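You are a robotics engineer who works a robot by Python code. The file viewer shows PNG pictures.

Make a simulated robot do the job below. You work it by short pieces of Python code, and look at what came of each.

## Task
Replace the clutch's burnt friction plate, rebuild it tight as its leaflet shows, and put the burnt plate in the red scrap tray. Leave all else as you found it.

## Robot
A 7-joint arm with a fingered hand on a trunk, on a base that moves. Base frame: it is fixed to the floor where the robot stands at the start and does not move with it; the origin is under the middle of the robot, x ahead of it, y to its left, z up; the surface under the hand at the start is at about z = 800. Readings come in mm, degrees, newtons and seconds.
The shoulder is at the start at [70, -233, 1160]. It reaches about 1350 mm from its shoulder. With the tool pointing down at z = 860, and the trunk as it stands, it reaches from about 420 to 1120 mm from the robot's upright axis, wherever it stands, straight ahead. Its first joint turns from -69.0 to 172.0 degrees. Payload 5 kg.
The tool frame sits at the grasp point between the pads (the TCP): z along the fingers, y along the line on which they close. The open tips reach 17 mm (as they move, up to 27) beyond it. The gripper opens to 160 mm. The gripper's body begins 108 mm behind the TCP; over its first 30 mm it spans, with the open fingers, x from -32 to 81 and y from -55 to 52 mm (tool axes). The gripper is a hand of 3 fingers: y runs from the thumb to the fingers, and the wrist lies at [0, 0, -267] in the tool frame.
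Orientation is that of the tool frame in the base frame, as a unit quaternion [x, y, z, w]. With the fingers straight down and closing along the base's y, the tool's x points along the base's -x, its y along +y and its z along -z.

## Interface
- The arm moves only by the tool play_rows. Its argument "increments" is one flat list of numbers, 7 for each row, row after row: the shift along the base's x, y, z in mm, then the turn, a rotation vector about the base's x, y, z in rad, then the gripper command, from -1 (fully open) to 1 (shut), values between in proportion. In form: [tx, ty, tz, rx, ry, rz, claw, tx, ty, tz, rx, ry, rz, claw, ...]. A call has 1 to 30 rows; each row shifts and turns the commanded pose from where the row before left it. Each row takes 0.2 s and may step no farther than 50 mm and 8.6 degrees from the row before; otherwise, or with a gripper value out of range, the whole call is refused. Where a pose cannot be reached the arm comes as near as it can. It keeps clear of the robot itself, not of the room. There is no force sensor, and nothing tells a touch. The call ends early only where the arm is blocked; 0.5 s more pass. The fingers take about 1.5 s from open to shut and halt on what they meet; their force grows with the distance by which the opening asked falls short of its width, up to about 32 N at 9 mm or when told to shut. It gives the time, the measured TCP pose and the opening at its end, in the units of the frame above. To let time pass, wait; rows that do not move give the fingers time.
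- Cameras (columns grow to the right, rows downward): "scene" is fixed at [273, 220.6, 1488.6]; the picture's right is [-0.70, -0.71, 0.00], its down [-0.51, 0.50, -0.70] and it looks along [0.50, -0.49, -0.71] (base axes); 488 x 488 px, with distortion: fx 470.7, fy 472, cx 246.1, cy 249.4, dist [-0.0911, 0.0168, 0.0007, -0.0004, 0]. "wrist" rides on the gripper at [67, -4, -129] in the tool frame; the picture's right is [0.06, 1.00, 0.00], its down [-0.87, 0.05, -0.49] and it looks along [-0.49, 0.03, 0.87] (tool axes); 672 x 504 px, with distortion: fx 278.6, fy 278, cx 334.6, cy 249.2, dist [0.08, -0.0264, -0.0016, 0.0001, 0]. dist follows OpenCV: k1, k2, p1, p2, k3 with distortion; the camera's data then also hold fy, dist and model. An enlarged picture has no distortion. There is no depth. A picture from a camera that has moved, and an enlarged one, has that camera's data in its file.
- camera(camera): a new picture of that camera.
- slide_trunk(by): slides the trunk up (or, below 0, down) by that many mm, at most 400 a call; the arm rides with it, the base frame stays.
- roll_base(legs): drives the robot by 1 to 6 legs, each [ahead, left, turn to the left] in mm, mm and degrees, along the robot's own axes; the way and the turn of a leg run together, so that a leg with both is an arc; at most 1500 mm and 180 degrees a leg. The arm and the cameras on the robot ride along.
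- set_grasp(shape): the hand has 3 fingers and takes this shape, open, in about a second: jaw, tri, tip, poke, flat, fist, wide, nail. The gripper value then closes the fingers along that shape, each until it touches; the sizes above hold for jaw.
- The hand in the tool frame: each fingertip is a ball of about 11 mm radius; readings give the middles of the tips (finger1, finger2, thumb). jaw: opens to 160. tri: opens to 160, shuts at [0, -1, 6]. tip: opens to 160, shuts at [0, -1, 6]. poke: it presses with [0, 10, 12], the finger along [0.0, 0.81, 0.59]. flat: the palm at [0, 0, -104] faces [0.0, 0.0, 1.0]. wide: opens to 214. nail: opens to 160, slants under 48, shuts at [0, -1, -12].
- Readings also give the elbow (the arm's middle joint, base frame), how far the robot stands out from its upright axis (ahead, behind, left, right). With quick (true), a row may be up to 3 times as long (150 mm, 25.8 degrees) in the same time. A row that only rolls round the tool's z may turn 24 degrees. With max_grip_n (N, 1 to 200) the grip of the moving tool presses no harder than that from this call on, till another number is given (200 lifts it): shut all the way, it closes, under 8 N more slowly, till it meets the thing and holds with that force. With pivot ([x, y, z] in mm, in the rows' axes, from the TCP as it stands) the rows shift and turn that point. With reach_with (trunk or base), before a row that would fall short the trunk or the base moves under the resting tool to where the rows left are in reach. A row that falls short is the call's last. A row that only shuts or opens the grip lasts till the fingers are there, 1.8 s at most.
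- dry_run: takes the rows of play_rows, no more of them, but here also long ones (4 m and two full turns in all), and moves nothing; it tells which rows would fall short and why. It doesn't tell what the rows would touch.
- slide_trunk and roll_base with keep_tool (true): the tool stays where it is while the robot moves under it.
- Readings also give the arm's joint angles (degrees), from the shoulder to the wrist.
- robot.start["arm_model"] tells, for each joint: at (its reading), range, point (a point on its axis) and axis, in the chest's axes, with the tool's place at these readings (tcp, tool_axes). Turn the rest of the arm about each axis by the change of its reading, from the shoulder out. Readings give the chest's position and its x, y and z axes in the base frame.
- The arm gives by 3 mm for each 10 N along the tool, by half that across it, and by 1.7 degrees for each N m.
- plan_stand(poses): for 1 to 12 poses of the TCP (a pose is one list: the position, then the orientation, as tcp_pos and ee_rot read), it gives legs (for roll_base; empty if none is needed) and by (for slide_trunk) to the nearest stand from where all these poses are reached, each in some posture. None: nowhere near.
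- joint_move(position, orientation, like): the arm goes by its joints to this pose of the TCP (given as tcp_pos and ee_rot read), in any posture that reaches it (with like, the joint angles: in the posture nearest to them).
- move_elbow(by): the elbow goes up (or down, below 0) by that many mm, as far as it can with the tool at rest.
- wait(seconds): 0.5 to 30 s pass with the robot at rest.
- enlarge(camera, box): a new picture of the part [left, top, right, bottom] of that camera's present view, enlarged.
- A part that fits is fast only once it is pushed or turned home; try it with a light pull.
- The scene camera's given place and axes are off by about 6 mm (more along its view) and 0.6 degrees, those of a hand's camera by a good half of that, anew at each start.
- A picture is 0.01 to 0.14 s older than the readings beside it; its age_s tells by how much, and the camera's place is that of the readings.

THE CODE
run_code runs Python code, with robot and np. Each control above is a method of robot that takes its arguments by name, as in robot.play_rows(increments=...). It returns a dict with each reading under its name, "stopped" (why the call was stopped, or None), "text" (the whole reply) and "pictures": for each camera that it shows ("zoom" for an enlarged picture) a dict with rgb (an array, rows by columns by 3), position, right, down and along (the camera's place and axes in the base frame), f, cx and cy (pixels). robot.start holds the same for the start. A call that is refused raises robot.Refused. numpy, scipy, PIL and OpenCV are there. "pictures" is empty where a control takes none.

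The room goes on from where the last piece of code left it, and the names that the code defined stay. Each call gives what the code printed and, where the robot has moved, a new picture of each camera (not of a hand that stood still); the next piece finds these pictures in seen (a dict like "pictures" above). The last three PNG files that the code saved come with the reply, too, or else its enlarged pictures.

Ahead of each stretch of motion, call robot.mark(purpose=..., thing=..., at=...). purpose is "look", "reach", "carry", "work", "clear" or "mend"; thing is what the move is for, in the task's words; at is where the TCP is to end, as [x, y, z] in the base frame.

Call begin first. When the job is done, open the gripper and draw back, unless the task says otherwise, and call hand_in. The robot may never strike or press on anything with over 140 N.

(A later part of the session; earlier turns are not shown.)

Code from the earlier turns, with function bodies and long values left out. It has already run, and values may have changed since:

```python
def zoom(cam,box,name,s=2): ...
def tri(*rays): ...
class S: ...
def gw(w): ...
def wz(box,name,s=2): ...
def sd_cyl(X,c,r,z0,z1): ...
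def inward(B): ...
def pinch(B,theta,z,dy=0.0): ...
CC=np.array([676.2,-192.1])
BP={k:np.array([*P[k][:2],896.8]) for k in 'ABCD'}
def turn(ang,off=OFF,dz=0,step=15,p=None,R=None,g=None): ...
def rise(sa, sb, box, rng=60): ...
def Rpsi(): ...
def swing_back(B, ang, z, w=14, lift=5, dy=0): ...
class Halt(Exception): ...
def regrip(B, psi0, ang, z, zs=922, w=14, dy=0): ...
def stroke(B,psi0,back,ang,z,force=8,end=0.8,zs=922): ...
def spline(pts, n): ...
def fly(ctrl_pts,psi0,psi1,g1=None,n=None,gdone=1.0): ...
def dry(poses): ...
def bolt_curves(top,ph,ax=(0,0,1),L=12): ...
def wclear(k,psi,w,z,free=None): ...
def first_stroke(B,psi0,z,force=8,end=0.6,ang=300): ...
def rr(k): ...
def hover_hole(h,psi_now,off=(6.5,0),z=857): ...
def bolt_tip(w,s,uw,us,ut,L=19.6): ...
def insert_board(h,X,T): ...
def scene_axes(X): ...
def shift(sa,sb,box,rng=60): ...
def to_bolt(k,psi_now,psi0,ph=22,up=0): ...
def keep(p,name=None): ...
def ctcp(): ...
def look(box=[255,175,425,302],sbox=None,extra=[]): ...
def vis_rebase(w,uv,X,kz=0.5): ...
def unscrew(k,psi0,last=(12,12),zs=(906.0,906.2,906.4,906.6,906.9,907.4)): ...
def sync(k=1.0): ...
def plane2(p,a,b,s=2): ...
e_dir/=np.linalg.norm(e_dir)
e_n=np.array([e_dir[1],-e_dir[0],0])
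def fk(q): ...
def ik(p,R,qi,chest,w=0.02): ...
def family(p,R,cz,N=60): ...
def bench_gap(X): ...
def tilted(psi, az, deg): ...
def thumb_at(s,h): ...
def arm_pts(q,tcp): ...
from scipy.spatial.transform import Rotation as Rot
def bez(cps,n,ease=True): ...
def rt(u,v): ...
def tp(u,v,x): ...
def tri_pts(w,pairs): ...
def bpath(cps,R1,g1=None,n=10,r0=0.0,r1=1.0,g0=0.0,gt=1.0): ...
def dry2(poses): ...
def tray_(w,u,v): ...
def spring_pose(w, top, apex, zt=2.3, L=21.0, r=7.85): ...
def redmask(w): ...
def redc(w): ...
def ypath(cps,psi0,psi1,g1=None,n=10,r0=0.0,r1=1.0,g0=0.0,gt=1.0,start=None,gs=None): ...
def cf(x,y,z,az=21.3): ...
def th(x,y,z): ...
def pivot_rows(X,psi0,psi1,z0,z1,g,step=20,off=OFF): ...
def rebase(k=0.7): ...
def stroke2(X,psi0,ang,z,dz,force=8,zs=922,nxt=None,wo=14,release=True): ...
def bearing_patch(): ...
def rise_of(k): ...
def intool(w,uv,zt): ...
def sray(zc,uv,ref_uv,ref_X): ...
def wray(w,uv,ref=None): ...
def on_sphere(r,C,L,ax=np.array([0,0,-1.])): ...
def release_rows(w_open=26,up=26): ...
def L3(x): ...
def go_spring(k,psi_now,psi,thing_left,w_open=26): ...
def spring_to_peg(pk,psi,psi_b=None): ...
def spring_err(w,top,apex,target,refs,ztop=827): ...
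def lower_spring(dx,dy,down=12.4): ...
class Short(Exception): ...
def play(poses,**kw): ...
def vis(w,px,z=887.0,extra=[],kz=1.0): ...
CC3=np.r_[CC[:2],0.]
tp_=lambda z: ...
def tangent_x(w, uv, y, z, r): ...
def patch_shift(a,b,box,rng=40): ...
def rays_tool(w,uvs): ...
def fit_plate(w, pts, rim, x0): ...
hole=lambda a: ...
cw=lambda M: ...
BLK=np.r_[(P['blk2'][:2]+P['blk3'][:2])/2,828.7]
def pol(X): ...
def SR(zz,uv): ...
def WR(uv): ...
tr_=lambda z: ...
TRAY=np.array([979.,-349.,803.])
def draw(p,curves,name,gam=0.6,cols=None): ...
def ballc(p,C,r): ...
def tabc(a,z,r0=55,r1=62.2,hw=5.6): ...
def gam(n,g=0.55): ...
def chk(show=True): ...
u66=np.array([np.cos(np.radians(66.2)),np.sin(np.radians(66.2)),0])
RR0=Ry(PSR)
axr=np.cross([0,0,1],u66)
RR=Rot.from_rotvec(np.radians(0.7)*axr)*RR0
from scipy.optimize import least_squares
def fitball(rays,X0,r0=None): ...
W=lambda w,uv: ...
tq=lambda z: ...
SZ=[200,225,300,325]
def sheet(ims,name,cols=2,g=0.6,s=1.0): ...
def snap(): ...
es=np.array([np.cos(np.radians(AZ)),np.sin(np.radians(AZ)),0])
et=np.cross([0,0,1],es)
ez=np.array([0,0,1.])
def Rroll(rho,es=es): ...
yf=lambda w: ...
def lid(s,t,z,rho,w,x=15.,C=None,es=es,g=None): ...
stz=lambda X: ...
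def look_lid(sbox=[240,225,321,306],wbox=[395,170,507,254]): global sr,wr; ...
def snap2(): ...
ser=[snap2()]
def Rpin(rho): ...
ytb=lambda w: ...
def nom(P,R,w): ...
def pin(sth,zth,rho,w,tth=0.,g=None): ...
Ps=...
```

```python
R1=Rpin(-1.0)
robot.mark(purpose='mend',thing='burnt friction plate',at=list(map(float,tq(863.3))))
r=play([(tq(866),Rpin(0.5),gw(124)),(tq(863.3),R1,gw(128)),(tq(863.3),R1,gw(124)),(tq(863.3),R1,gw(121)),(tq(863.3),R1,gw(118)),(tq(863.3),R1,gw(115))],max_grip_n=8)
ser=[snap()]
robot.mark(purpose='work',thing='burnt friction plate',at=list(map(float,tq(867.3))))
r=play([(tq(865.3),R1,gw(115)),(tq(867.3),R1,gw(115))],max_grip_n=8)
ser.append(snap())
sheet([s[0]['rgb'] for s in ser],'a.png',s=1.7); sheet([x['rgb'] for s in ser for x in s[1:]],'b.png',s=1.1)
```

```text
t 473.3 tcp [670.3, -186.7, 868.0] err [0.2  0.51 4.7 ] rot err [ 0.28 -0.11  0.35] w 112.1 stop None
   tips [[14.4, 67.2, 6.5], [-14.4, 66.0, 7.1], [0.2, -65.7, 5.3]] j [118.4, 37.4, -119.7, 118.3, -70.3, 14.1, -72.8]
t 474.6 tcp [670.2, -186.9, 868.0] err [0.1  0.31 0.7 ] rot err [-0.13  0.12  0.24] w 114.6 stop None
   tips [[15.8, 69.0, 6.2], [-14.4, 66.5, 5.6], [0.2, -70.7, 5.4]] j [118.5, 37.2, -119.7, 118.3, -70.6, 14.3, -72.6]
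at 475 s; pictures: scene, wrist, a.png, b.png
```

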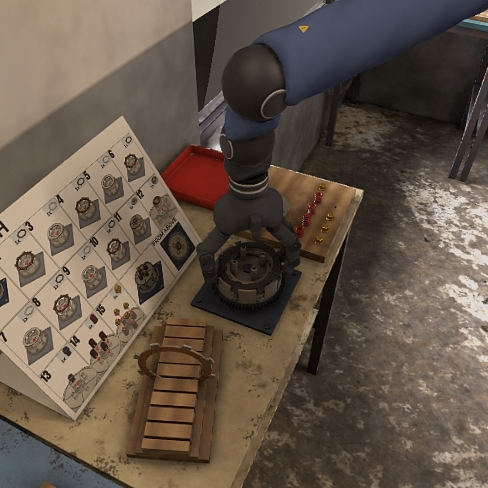

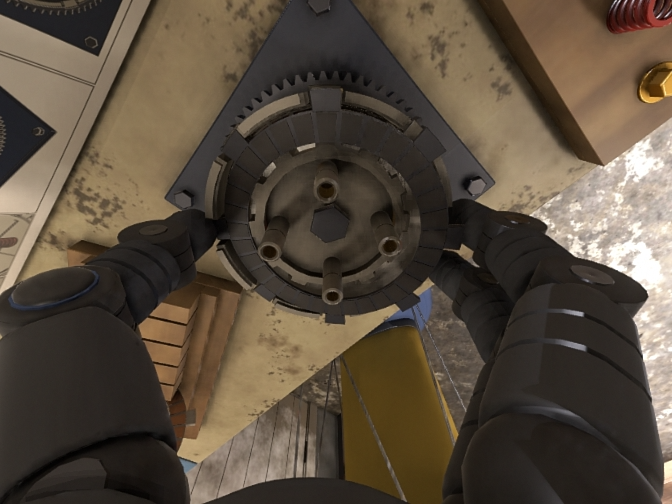

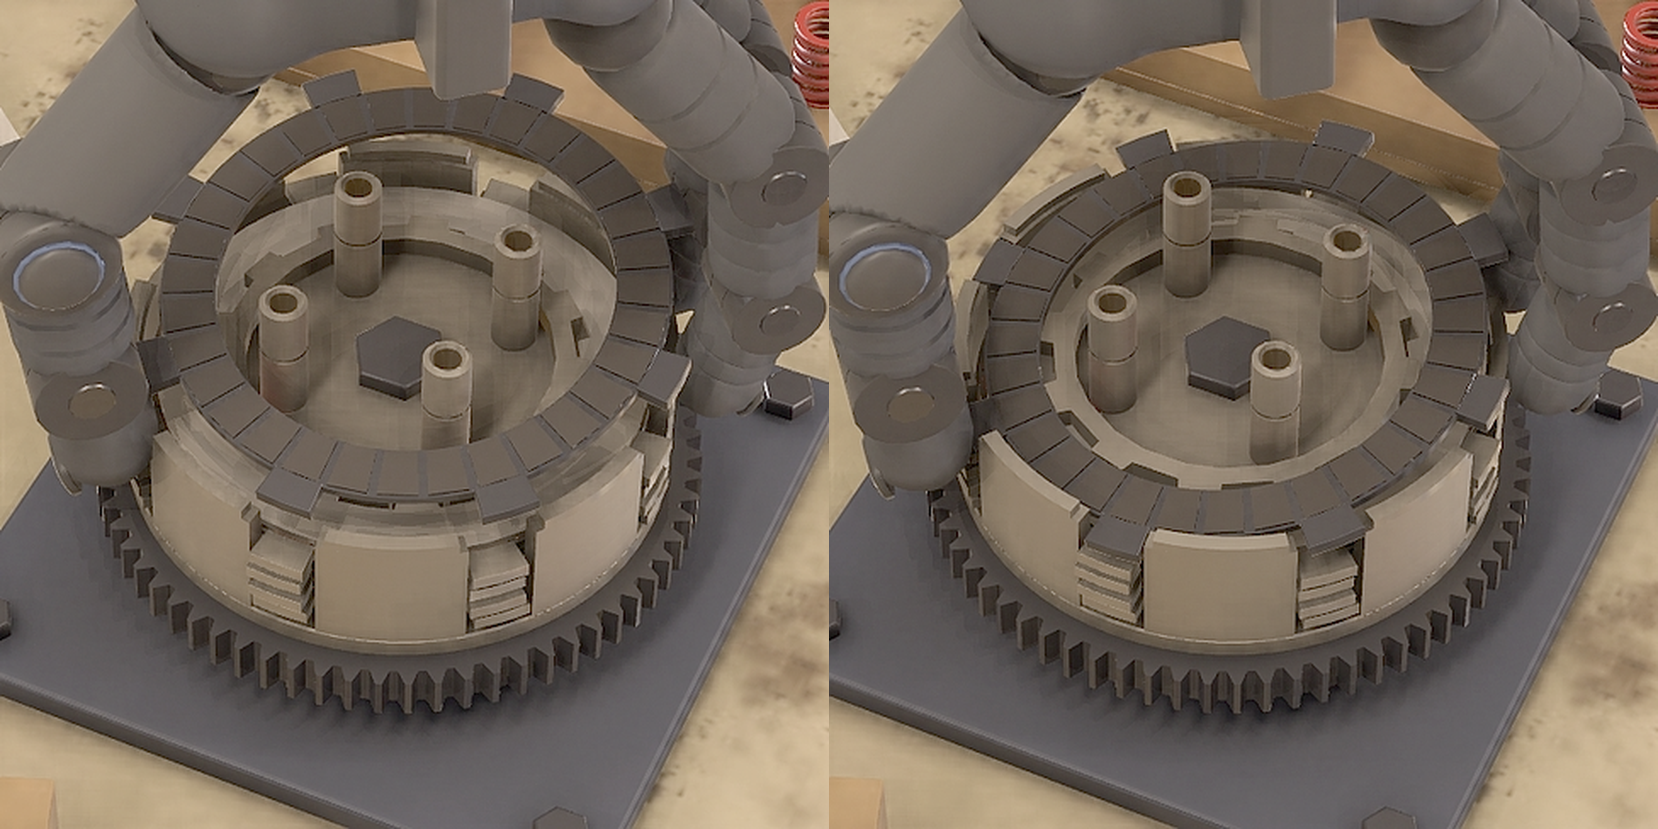

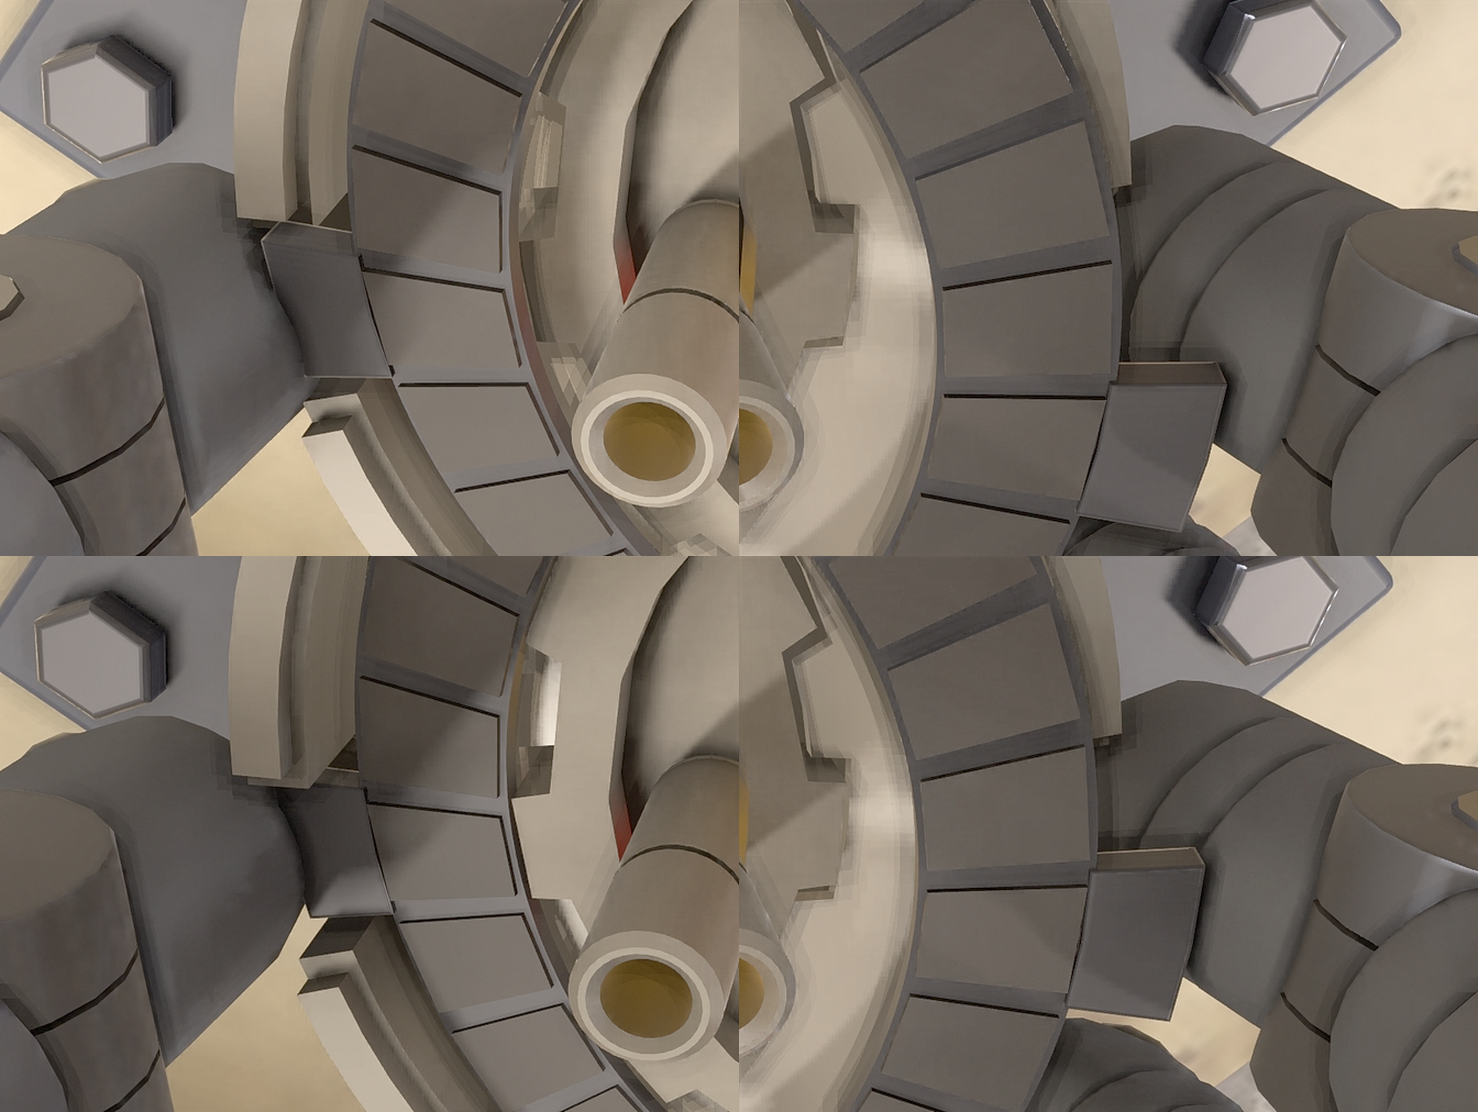

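```python
sz=zoom('scene',SZ,'s.png'); gam('s.png'); wc=wz([180,60,490,340],'c.png'); gam('c.png')
print(robot.camera(camera='scene')['text'])
```

```text
taken
at 475 s; pictures: s.png, c.png
```

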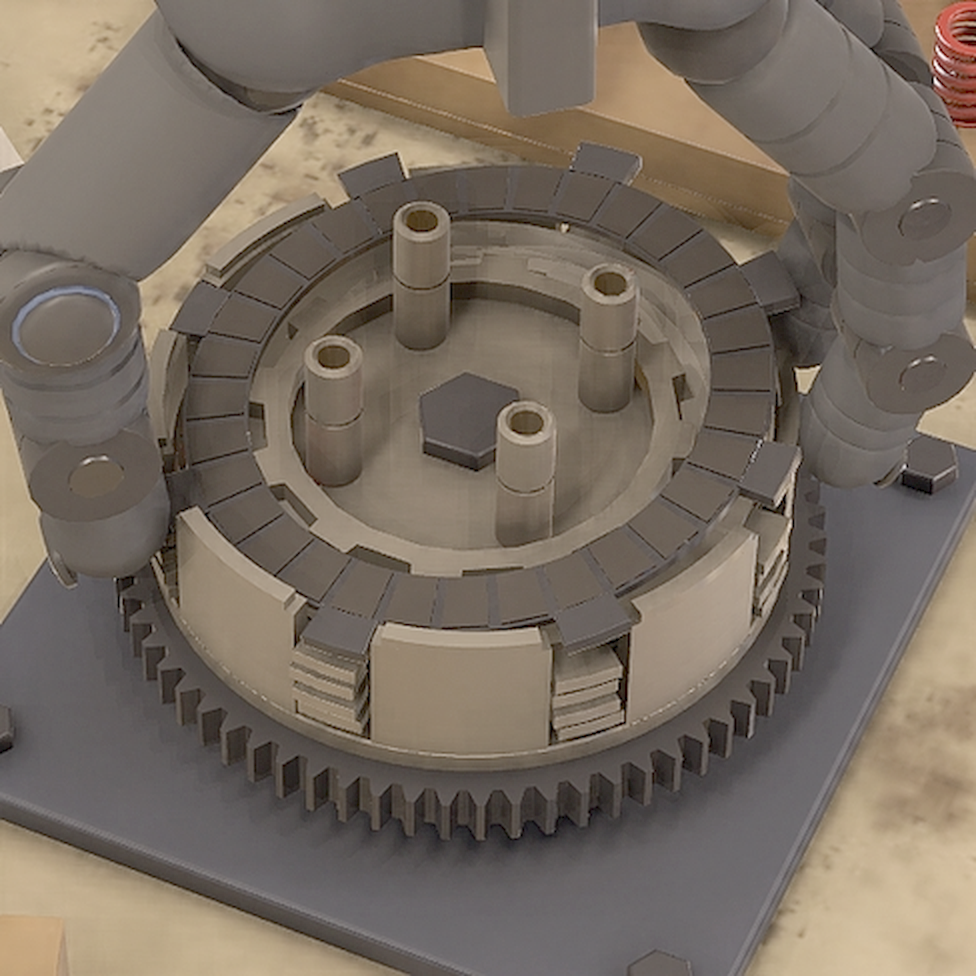

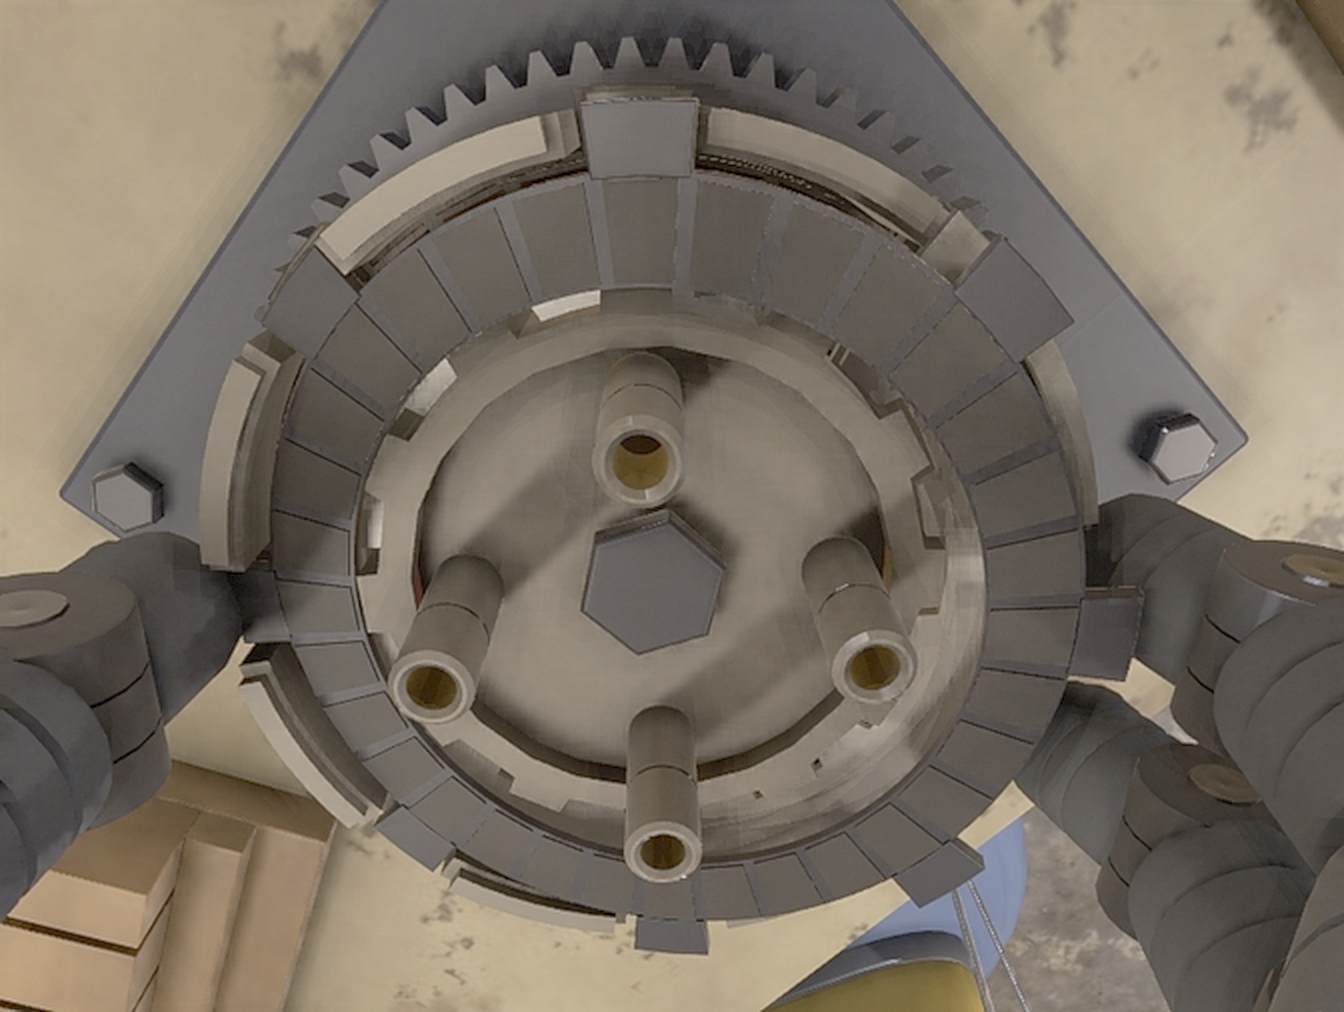

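```python
prs=[((338,176),(583,101)),((396,153),(697,101)),((581,143),(1004,238)),((641,156),(1073,320)),((772,250),(1143,595)),((800,297),(1126,679)),((796,448),(985,870)),((777,497),(925,905)),((632,622),(708,951)),((568,643),(635,948)),((363,652),(437,868)),((302,638),(378,828)),((422,220),(638,459)),((333,355),(433,686)),((609,282),(874,667)),((526,418),(661,852))]
for a,b in prs:
    t=tri(SR(sz,a),W(wc,b)); print(stz(t[0]),t[1])
print([stz(np.r_[BP[k][:2],887]) for k in 'ACBD'])
print(nom(S.p,S.R,115))
```

```text
[ -4.5  60.6 868.7] [0.23, 0.23]
[  7.4  60.1 871.3] [0.39, 0.39]
[ 39.9  45.6 876.1] [0.25, 0.25]
[ 48.4  36.9 877.4] [0.07, 0.07]
[ 61.3   3.5 879.1] [0.08, 0.08]
[ 61.6  -9.  878.5] [0.08, 0.08]
[ 46.7 -41.8 876.8] [0.31, 0.31]
[ 39.2 -50.  875. ] [0.04, 0.04]
[  5.7 -63.3 869.2] [0.26, 0.26]
[ -6.4 -62.9 868.1] [0.35, 0.35]
[-38.7 -48.1 862.7] [0.26, 0.26]
[-47.4 -40.3 861.4] [0.33, 0.33]
[ -0.2  26.7 887. ] [0.19, 0.19]
[-26.9  -0.  887. ] [0.09, 0.09]
[ 26.5  -0.5 887. ] [0.03, 0.03]
[ -0.4 -26.9 887.5] [0.26, 0.26]
[array([  0.1,  27. , 887. ]), array([-26.9,   0. , 887. ]), array([ 26.8,  -0.3, 887. ]), array([ -0. , -26.9, 887. ])]
(array([-70.5,  -0.2, 861.1]), array([ 67.2,   0.1, 862.5]))
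at 475 s; pictures: none, as the robot has not moved
```

```python
Ps=[pin(-69.5,861.2,-2.3,114.5),pin(-69,861.2,-3.8,113),pin(-69,861.2,-5.2,112),pin(-68.8,861.2,-6.6,110),pin(-68.5,861.2,-8,107)]
for p,w in zip(Ps,(114.5,113,112,110,107)): print(nom(p[0],p[1],w))
robot.mark(purpose='work',thing='burnt friction plate',at=list(map(float,Ps[-1][0])))
r=play(Ps,max_grip_n=8)
def look2(sbox=[195,205,315,325],wbox=[180,60,530,360]):
    global sz,wc
    sz=zoom('scene',sbox,'s.png'); gam('s.png'); wc=wz(wbox,'c.png'); gam('c.png')
    L=S.last; Rm=Rot.from_quat(L['ee_rot']); T=np.array(L['tcp_pos']); print([stz(T+Rm.apply(t)) for t in L['fingertips']])
look2()
```

```text
(array([-69.5,  -0. , 861.2]), array([ 67.7,   0.4, 865.7]))
(array([-69. ,  -0. , 861.2]), array([ 66.5,   0.6, 869.2]))
(array([-69. ,  -0. , 861.2]), array([ 65.3,   0.7, 872.4]))
(array([-68.8,  -0. , 861.2]), array([ 63.2,   0.9, 875.5]))
(array([-68.5,  -0. , 861.2]), array([ 60.2,   1.2, 878.3]))
t 476.1 tcp [672.5, -185.0, 877.0] err [ 0.52 -0.44  1.85] rot err [ 0.49 -0.35 -0.17] w 101.6 stop None
   tips [[15.2, 64.6, 5.9], [-15.2, 60.4, 6.4], [0.3, -63.3, 4.2]] j [120.8, 31.4, -122.8, 115.8, -72.7, 18.2, -71.5]
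[array([ 61.1,   1.8, 879.7]), array([ 53.7, -28. , 878.1]), array([-66.8,   1. , 864.7])]
at 478 s; pictures: scene, wrist, s.png, c.png
```

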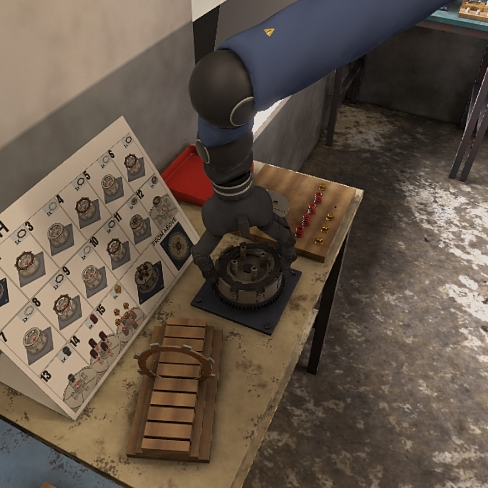

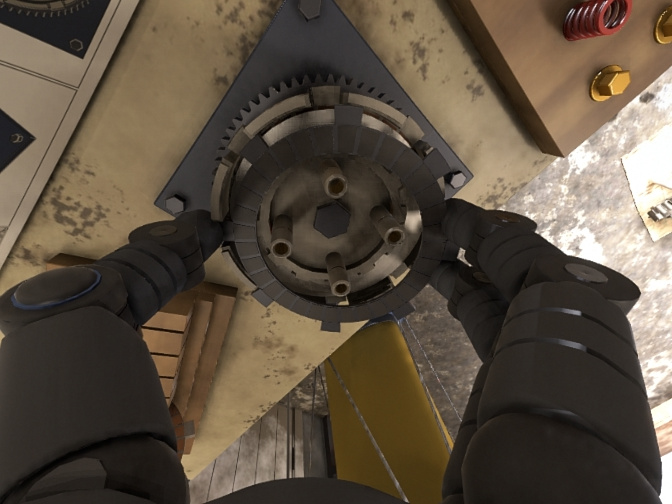

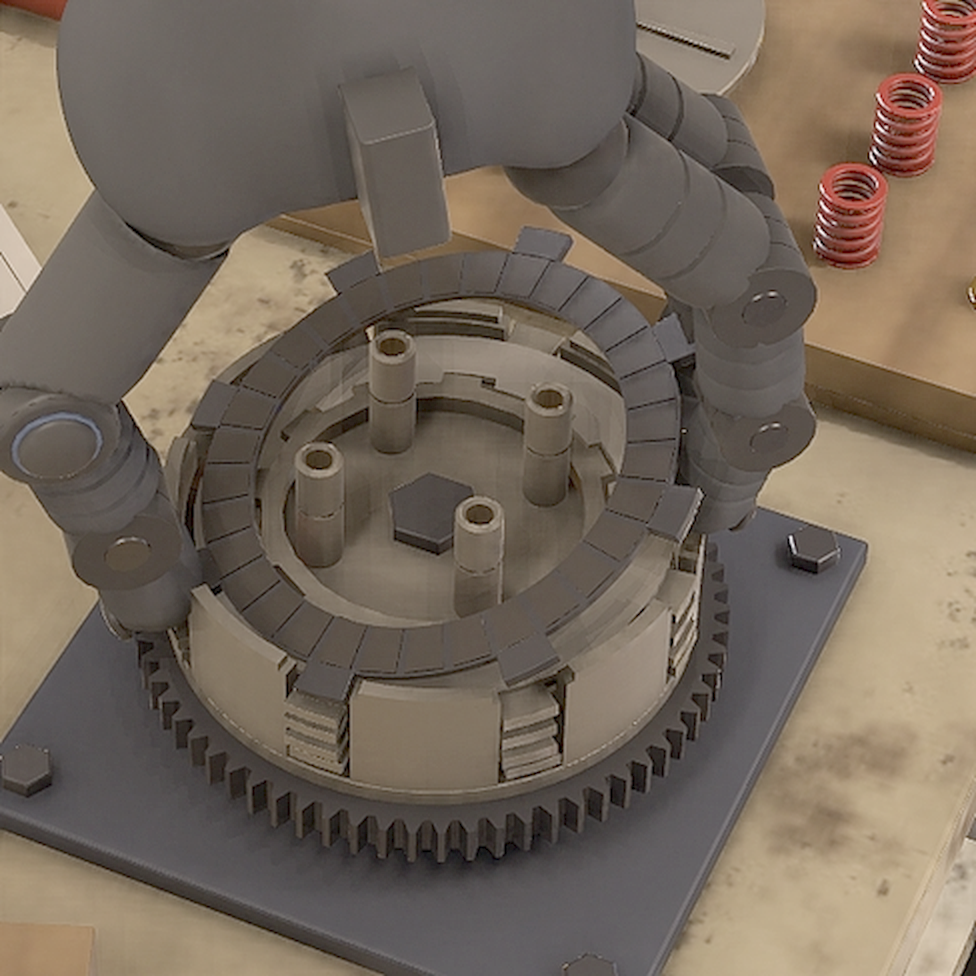

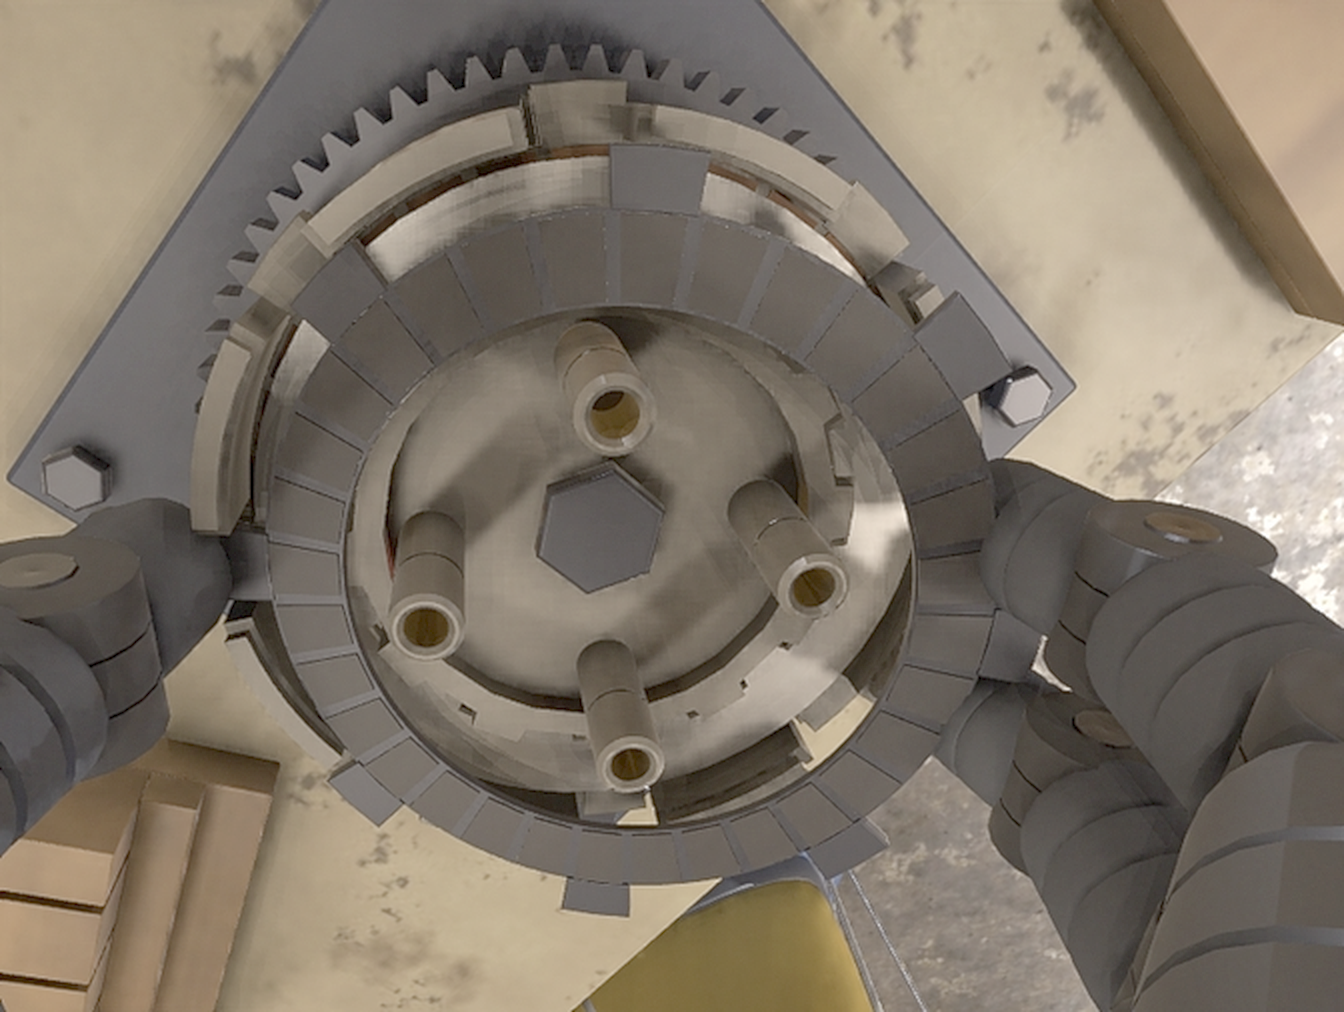

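```python
def fit_ring(pts):
    pts=np.array(pts)
    def f(x):
        n=np.array([x[3],x[4],1.]); n/=np.linalg.norm(n); d=pts-x[:3]; h=d@n
        return np.r_[h,np.linalg.norm(d-np.outer(h,n),axis=1)-62.1]
    s=least_squares(f,np.r_[pts.mean(0),0,0]); n=np.array([s.x[3],s.x[4],1.]); n/=np.linalg.norm(n)
    return s.x[:3],n,np.round(s.fun,1)
prs=[((327,272),(609,144)),((374,250),(710,150)),((523,226),(959,291)),((572,236),(1011,370)),((700,489),(889,846)),((684,536),(826,878)),((558,662),(629,916)),((503,681),(562,909)),((343,700),(381,824)),((295,688),(330,783)),((193,418),(289,303)),((211,382),(349,244))]
pts=[]
for a,b in prs:
    t=tri(SR(sz,a),W(wc,b)); print(stz(t[0]),t[1]); pts.append(t[0])
c,n,res=fit_ring(pts); print(stz(c),n@es,n@et,np.degrees(np.arccos(n[2])),res)
for a,b in [((394,345),(613,413)),((319,459),(425,626)),((549,398),(813,587)),((479,513),(631,763))]:
    t=tri(SR(sz,a),W(wc,b)); print(stz(t[0]),t[1])
r=robot.wait(seconds=0.5); print(r['text'][:260])
```

```text
[ -1.4  57.9 883. ] [2.97, 2.97]
[  9.3  56.6 887.8] [2.64, 2.64]
[ 37.1  41.5 898.4] [0.11, 0.11]
[ 44.7  32.7 899.9] [0.74, 0.74]
[ 41.7 -43.6 893.5] [2.19, 2.19]
[ 33.8 -52.1 890.2] [2.85, 2.85]
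[  0.9 -65.5 879.1] [1.63, 1.63]
[-10.8 -64.2 876.5] [1.55, 1.55]
[-40.9 -48.6 865.9] [1.54, 1.54]
[-48.5 -40.  863.5] [1.39, 1.39]
[-41.4  40.8 864.8] [1.7, 1.7]
[-33.3  48.1 866.7] [2.93, 2.93]
[ -1.9  -3.3 880.3] -0.35282788139661386 -0.02756198947602048 20.726213237235093 [ 0.6  1.4  1.9  0.9 -2.  -2.  -0.5  1.3  1.5  1.8 -1.8 -3.1 -0.9 -0.7 -0.1 -0.1 -1.4 -0.9  0.2 -0.5 -0.7 -0.5 -0.9 -0.4]
[  0.4  27.7 886. ] [0.3, 0.3]
[-26.8   0.9 885.9] [0.12, 0.12]
[ 27.1   0.4 885.8] [0.06, 0.06]
[  0.2 -26.2 885.9] [0.04, 0.04]
time_s: 481.6
tcp_pos: [671.6, -185.2, 875.3]
ee_rot: [0.964, -0.258, -0.01, 0.068]
width: 107.0
shape: jaw
fingertips: [[14.8, 63.9, 6.1], [-14.6, 62.9, 6.3], [-0.3, -66.3, 3.8]]
joint angles: [120.8, 31.1, -122.8, 115.7, -72.9, 18.3, -71.5]
elbow: [506.4, -4
at 482 s; pictures: scene, wrist
```

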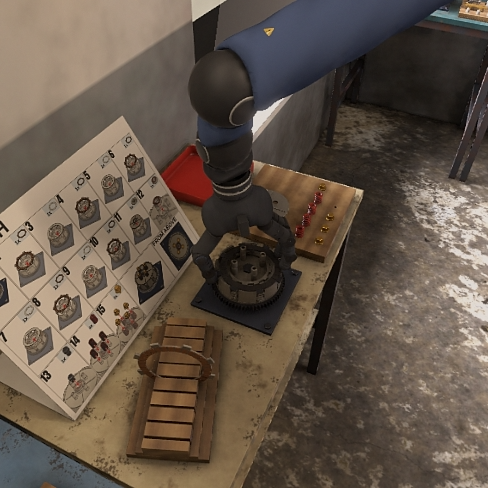

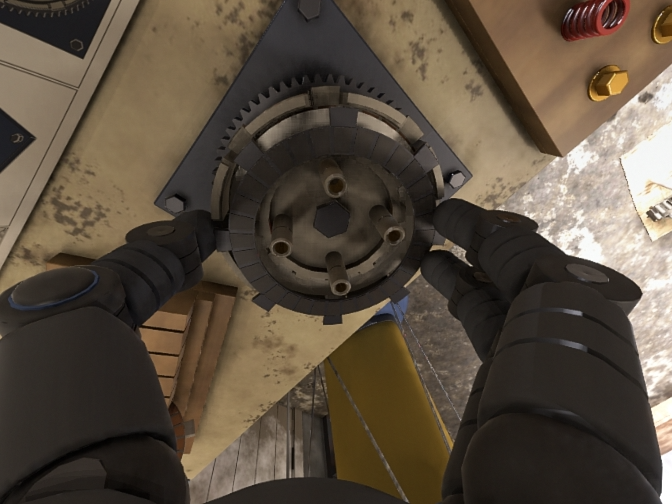

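```python
look2(); print(robot.camera(camera='scene')['text'])
```

```text
[array([ 61.1,   1.8, 879.7]), array([ 53.7, -28. , 878.1]), array([-66.8,   1. , 864.7])]
taken
at 488 s; pictures: s.png, c.png
```

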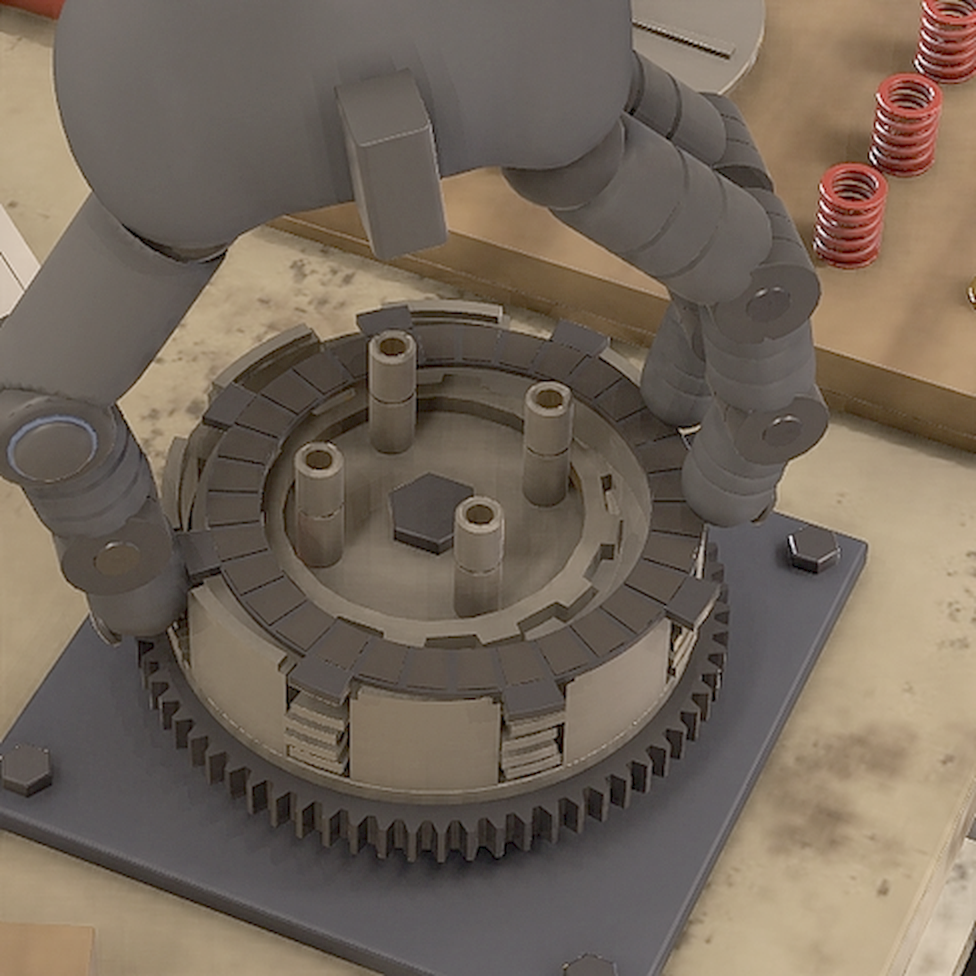

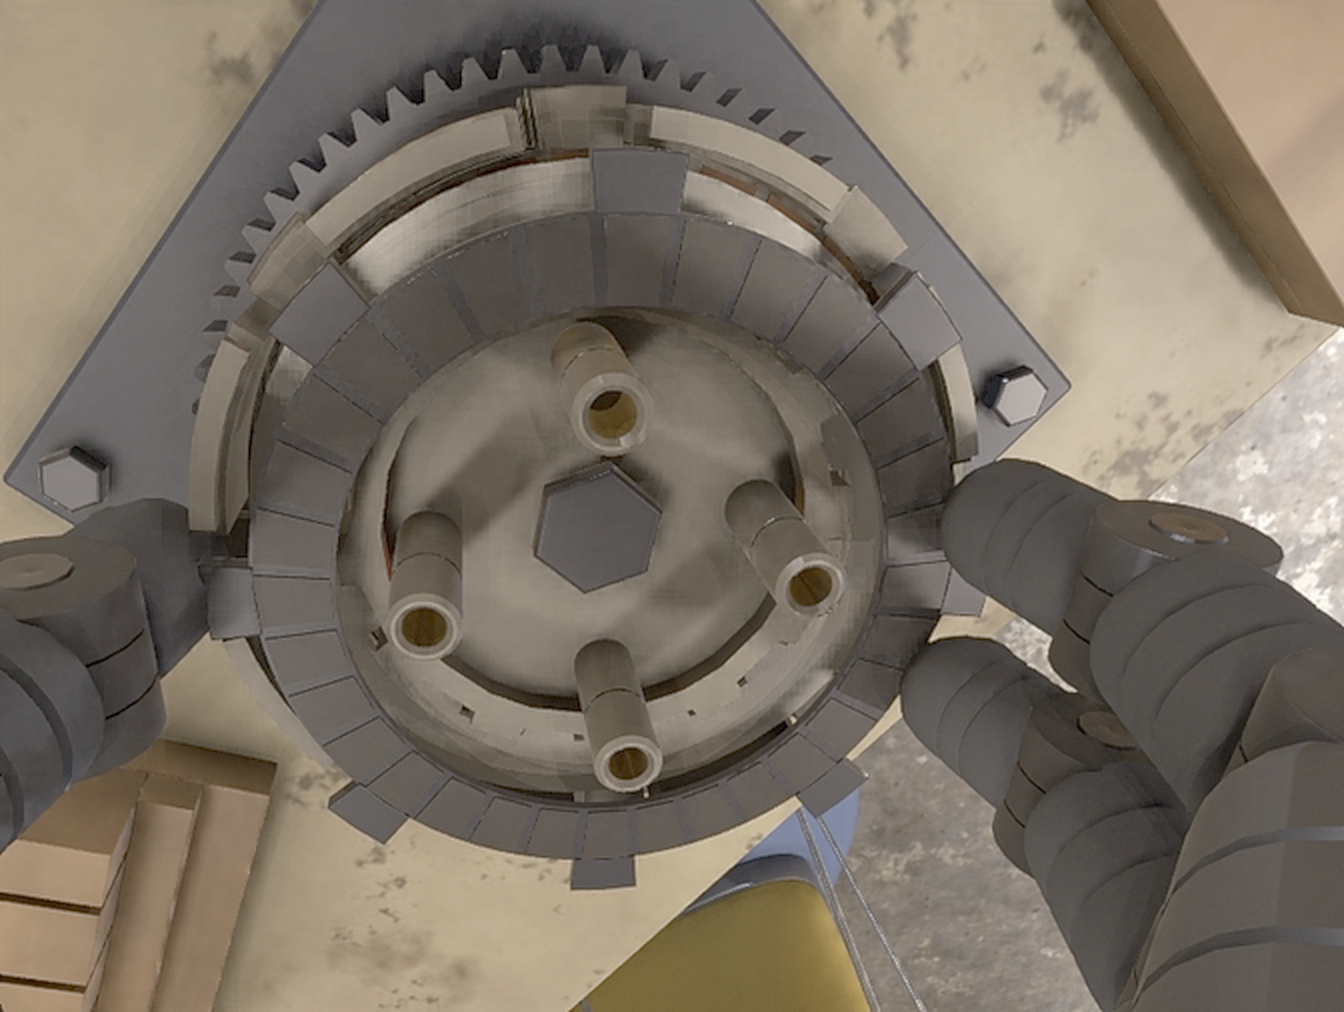

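```python
prs=[((357,314),(592,150)),((408,306),(689,155)),((560,319),(918,272)),((610,333),(962,338)),((721,587),(868,777)),((699,620),(813,817)),((565,703),(635,885)),((508,712),(571,889)),((338,700),(384,842)),((290,680),(328,807)),((203,417),(269,330)),((226,384),(330,263))]
post=[tri(SR(sz,a),W(wc,b))[0]-np.r_[BP[k][:2],887] for k,(a,b) in zip('ACBD',[((394,345),(613,413)),((319,459),(423,626)),((549,398),(810,587)),((479,513),(628,762))])]
d0=np.mean(post,0); print('frame off',d0)
pts=[]
for a,b in prs:
    t=tri(SR(sz,a),W(wc,b)); pts.append(t[0]-d0); print(stz(pts[-1]),t[1])
c,n,res=fit_ring(pts); print(c,stz(c),pol(c),n,res)
print([round(float(np.degrees(np.arctan2(*( (pts[i]+pts[i+1])/2-c)[1::-1])))%360,1) for i in range(0,12,2)])
print(e_n,e_dir,TRAY,BLK, e_n@np.r_[CC[:2],0][:len(e_n)])
```

```text
frame off [ 0.36 -0.16 -0.74]
[  1.5  55.1 870.4] [0.38, 0.38]
[ 13.7  53.9 869.9] [0.27, 0.27]
[ 45.5  37.6 869.8] [0.01, 0.01]
[ 53.5  28.2 870.6] [0.67, 0.67]
[ 46.7 -50.6 869.1] [0.51, 0.51]
[ 37.4 -58.2 869.7] [1.33, 1.33]
[  2.7 -68.9 869.6] [0.57, 0.57]
[ -9.5 -67.3 870. ] [0.48, 0.48]
[-41.4 -51.  869.3] [0.34, 0.34]
[-49.2 -42.1 869.1] [0.52, 0.52]
[-42.   36.7 870.1] [0.16, 0.16]
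[-33.3  44.4 870.1] [0.4, 0.4]
[ 669.02 -191.36  869.81] [  2.2  -6.9 869.8] (7.2, 174.2) [-0.  0.  1.] [ 0.3 -0.3 -0.4  0.5 -0.5  0.1  0.1  0.6 -0.2 -0.4  0.1  0.1 -0.1 -0.3 -0.1  0.   0.3  0.1 -0.  -0.6 -0.   0.2 -0.   0.3]
[331.2, 286.3, 196.2, 150.9, 106.1, 16.3]
[0.93 0.36 0.  ] [-0.36  0.93  0.  ] [ 979. -349.  803.] [ 802.05 -364.11  828.7 ] 562.0407424031864
at 488 s; pictures: none, as the robot has not moved
```

```python
from scipy.spatial.transform import Slerp
def uvec(az): return np.array([np.cos(np.radians(az)),np.sin(np.radians(az)),0.])
e2=uvec(196.2); t2=np.cross(ez,e2)
s2=lambda X: np.round([(X-CC3)@e2,(X-CC3)@t2,X[2]],1)
TH=lambda w: np.array([0,-12-0.5*w,5.]); FM=lambda w: np.array([0,11+0.495*w,6.])
D2=np.zeros(3)
def two(th,fi,t=-2.7,e=e2,C=CC3,g=None):
    ds,dz=fi[0]-th[0],th[1]-fi[1]; D=np.hypot(ds,dz); w=max((np.sqrt(D*D-1)-23)/0.995,0)
    rho=np.degrees(np.arctan2(dz,ds)-np.arctan2(1,23+w)); R=Rroll(rho,e)
    X=np.r_[C[:2],0]+th[0]*e+t*np.cross(ez,e)+th[1]*ez+D2
    return (X-R.apply(TH(w)),R,gw(w) if g is None else g)
ww=lambda g: (1-g)*80
def show(Ps,f=s2):
    for p,R,g in Ps:
        w=ww(g); print(np.round(p,1),'w%.1f'%w,'th',f(p+R.apply(TH(w))),'fi',f(p+R.apply(FM(w))))
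print(gw(18),ww(gw(18)))
hov=two((36.5,897),(74,880))
sl_=Slerp([0,1],Rot.concatenate([S.R,hov[1]])); p0=S.p.copy()
Ps=[(p0+[0,0,2],S.R,gw(119)),(p0+[0,0,18],S.R,gw(119))]
for k,(a,zz,w) in enumerate(zip((0.1,0.26,0.42,0.58,0.74,0.88,1.0),(915,924,924,918,910,900,hov[0][2]),(105,85,65,45,28,18,18))):
    p=p0+(hov[0]-p0)*min(1,a*1.15); p[2]=zz; Ps.append((p,sl_(a),gw(w)))
Ps[-1]=hov
show(Ps); print(np.degrees((S.R.inv()*hov[1]).magnitude())); dry(Ps)
```

```text
0.775 18.0
[ 672.  -184.6  877.1] w119.0 th [-48.7 -56.9 862.3] fi [ 52.4  40.2 880.9]
[ 672.  -184.6  893.1] w119.0 th [-48.7 -56.9 878.3] fi [ 52.4  40.2 896.9]
[ 666. -187.  915.] w105.0 th [-41.  -48.2 904.5] fi [ 57.1  32.6 914.4]
[ 656.4 -190.9  924. ] w85.0 th [-27.4 -35.8 919. ] fi [ 63.2  22.1 918. ]
[ 646.8 -194.8  924. ] w65.0 th [-11.5 -24.9 922.9] fi [ 67.1  13.1 914.2]
[ 637.2 -198.6  918. ] w45.0 th [  6.2 -15.6 919.2] fi [ 69.1   6.  906.3]
[ 627.6 -202.5  910. ] w28.0 th [ 23.7  -8.8 912. ] fi [ 71.5   1.4 897.7]
[ 619.8 -205.7  900. ] w18.0 th [ 36.5  -4.7 902.3] fi [ 74.6  -0.9 887.7]
[ 619.8 -205.7  893.3] w18.3 th [ 36.5  -2.7 897. ] fi [ 74.   -2.7 880. ]
53.135135067501665
every row is in reach
fingertips at the last pose, as now bent (base frame): [[571.0, -236.0, 863.0], [561.0, -207.0, 863.0], [678.0, -189.0, 914.0]]
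at 492 s; pictures: scene, wrist
```

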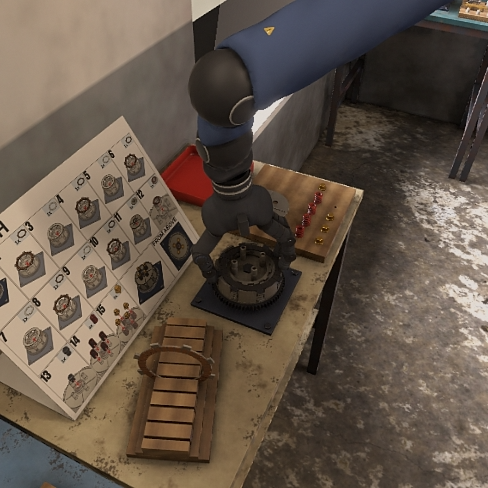

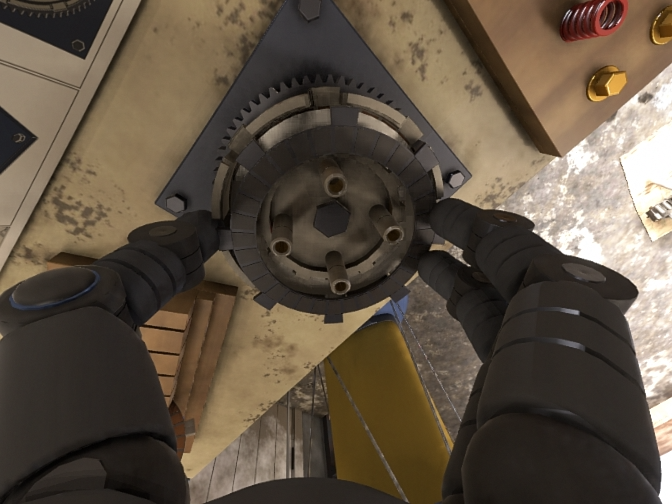

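```python
Ps[0]=(p0+[0,0,0.0],S.R,gw(122)); Ps[1]=(p0+[0,0,12],S.R,gw(122)); Ps.insert(2,(p0+[0,0,28],S.R,gw(118)))
robot.mark(purpose='reach',thing='burnt friction plate',at=list(map(float,hov[0])))
r=play(Ps,max_grip_n=8)
def look3(sbox=[205,225,315,335],wbox=[230,90,470,300],f=s2):
    global sz,wc
    sz=zoom('scene',sbox,'s.png'); gam('s.png'); wc=wz(wbox,'c.png'); gam('c.png')
    L=S.last; Rm=Rot.from_quat(L['ee_rot']); T=np.array(L['tcp_pos']); print([f(T+Rm.apply(t)) for t in L['fingertips']])
look3()
```

```text
t 499.4 tcp [618.1, -207.8, 892.1] err [-1.75 -2.14 -1.25] rot err [ 0.07 -0.22 -0.1 ] w 21.8 stop None
   tips [[15.3, 21.4, 5.1], [-15.0, 20.6, 6.6], [0.0, -24.8, 5.5]] j [122.1, 50.2, -118.8, 139.4, -65.1, -11.3, -20.4]
[array([ 77.9,  14.1, 879. ]), array([ 76.5, -16.2, 877.9]), array([ 35.2,  -1.1, 896.8])]
at 499 s; pictures: scene, wrist, s.png, c.png
```

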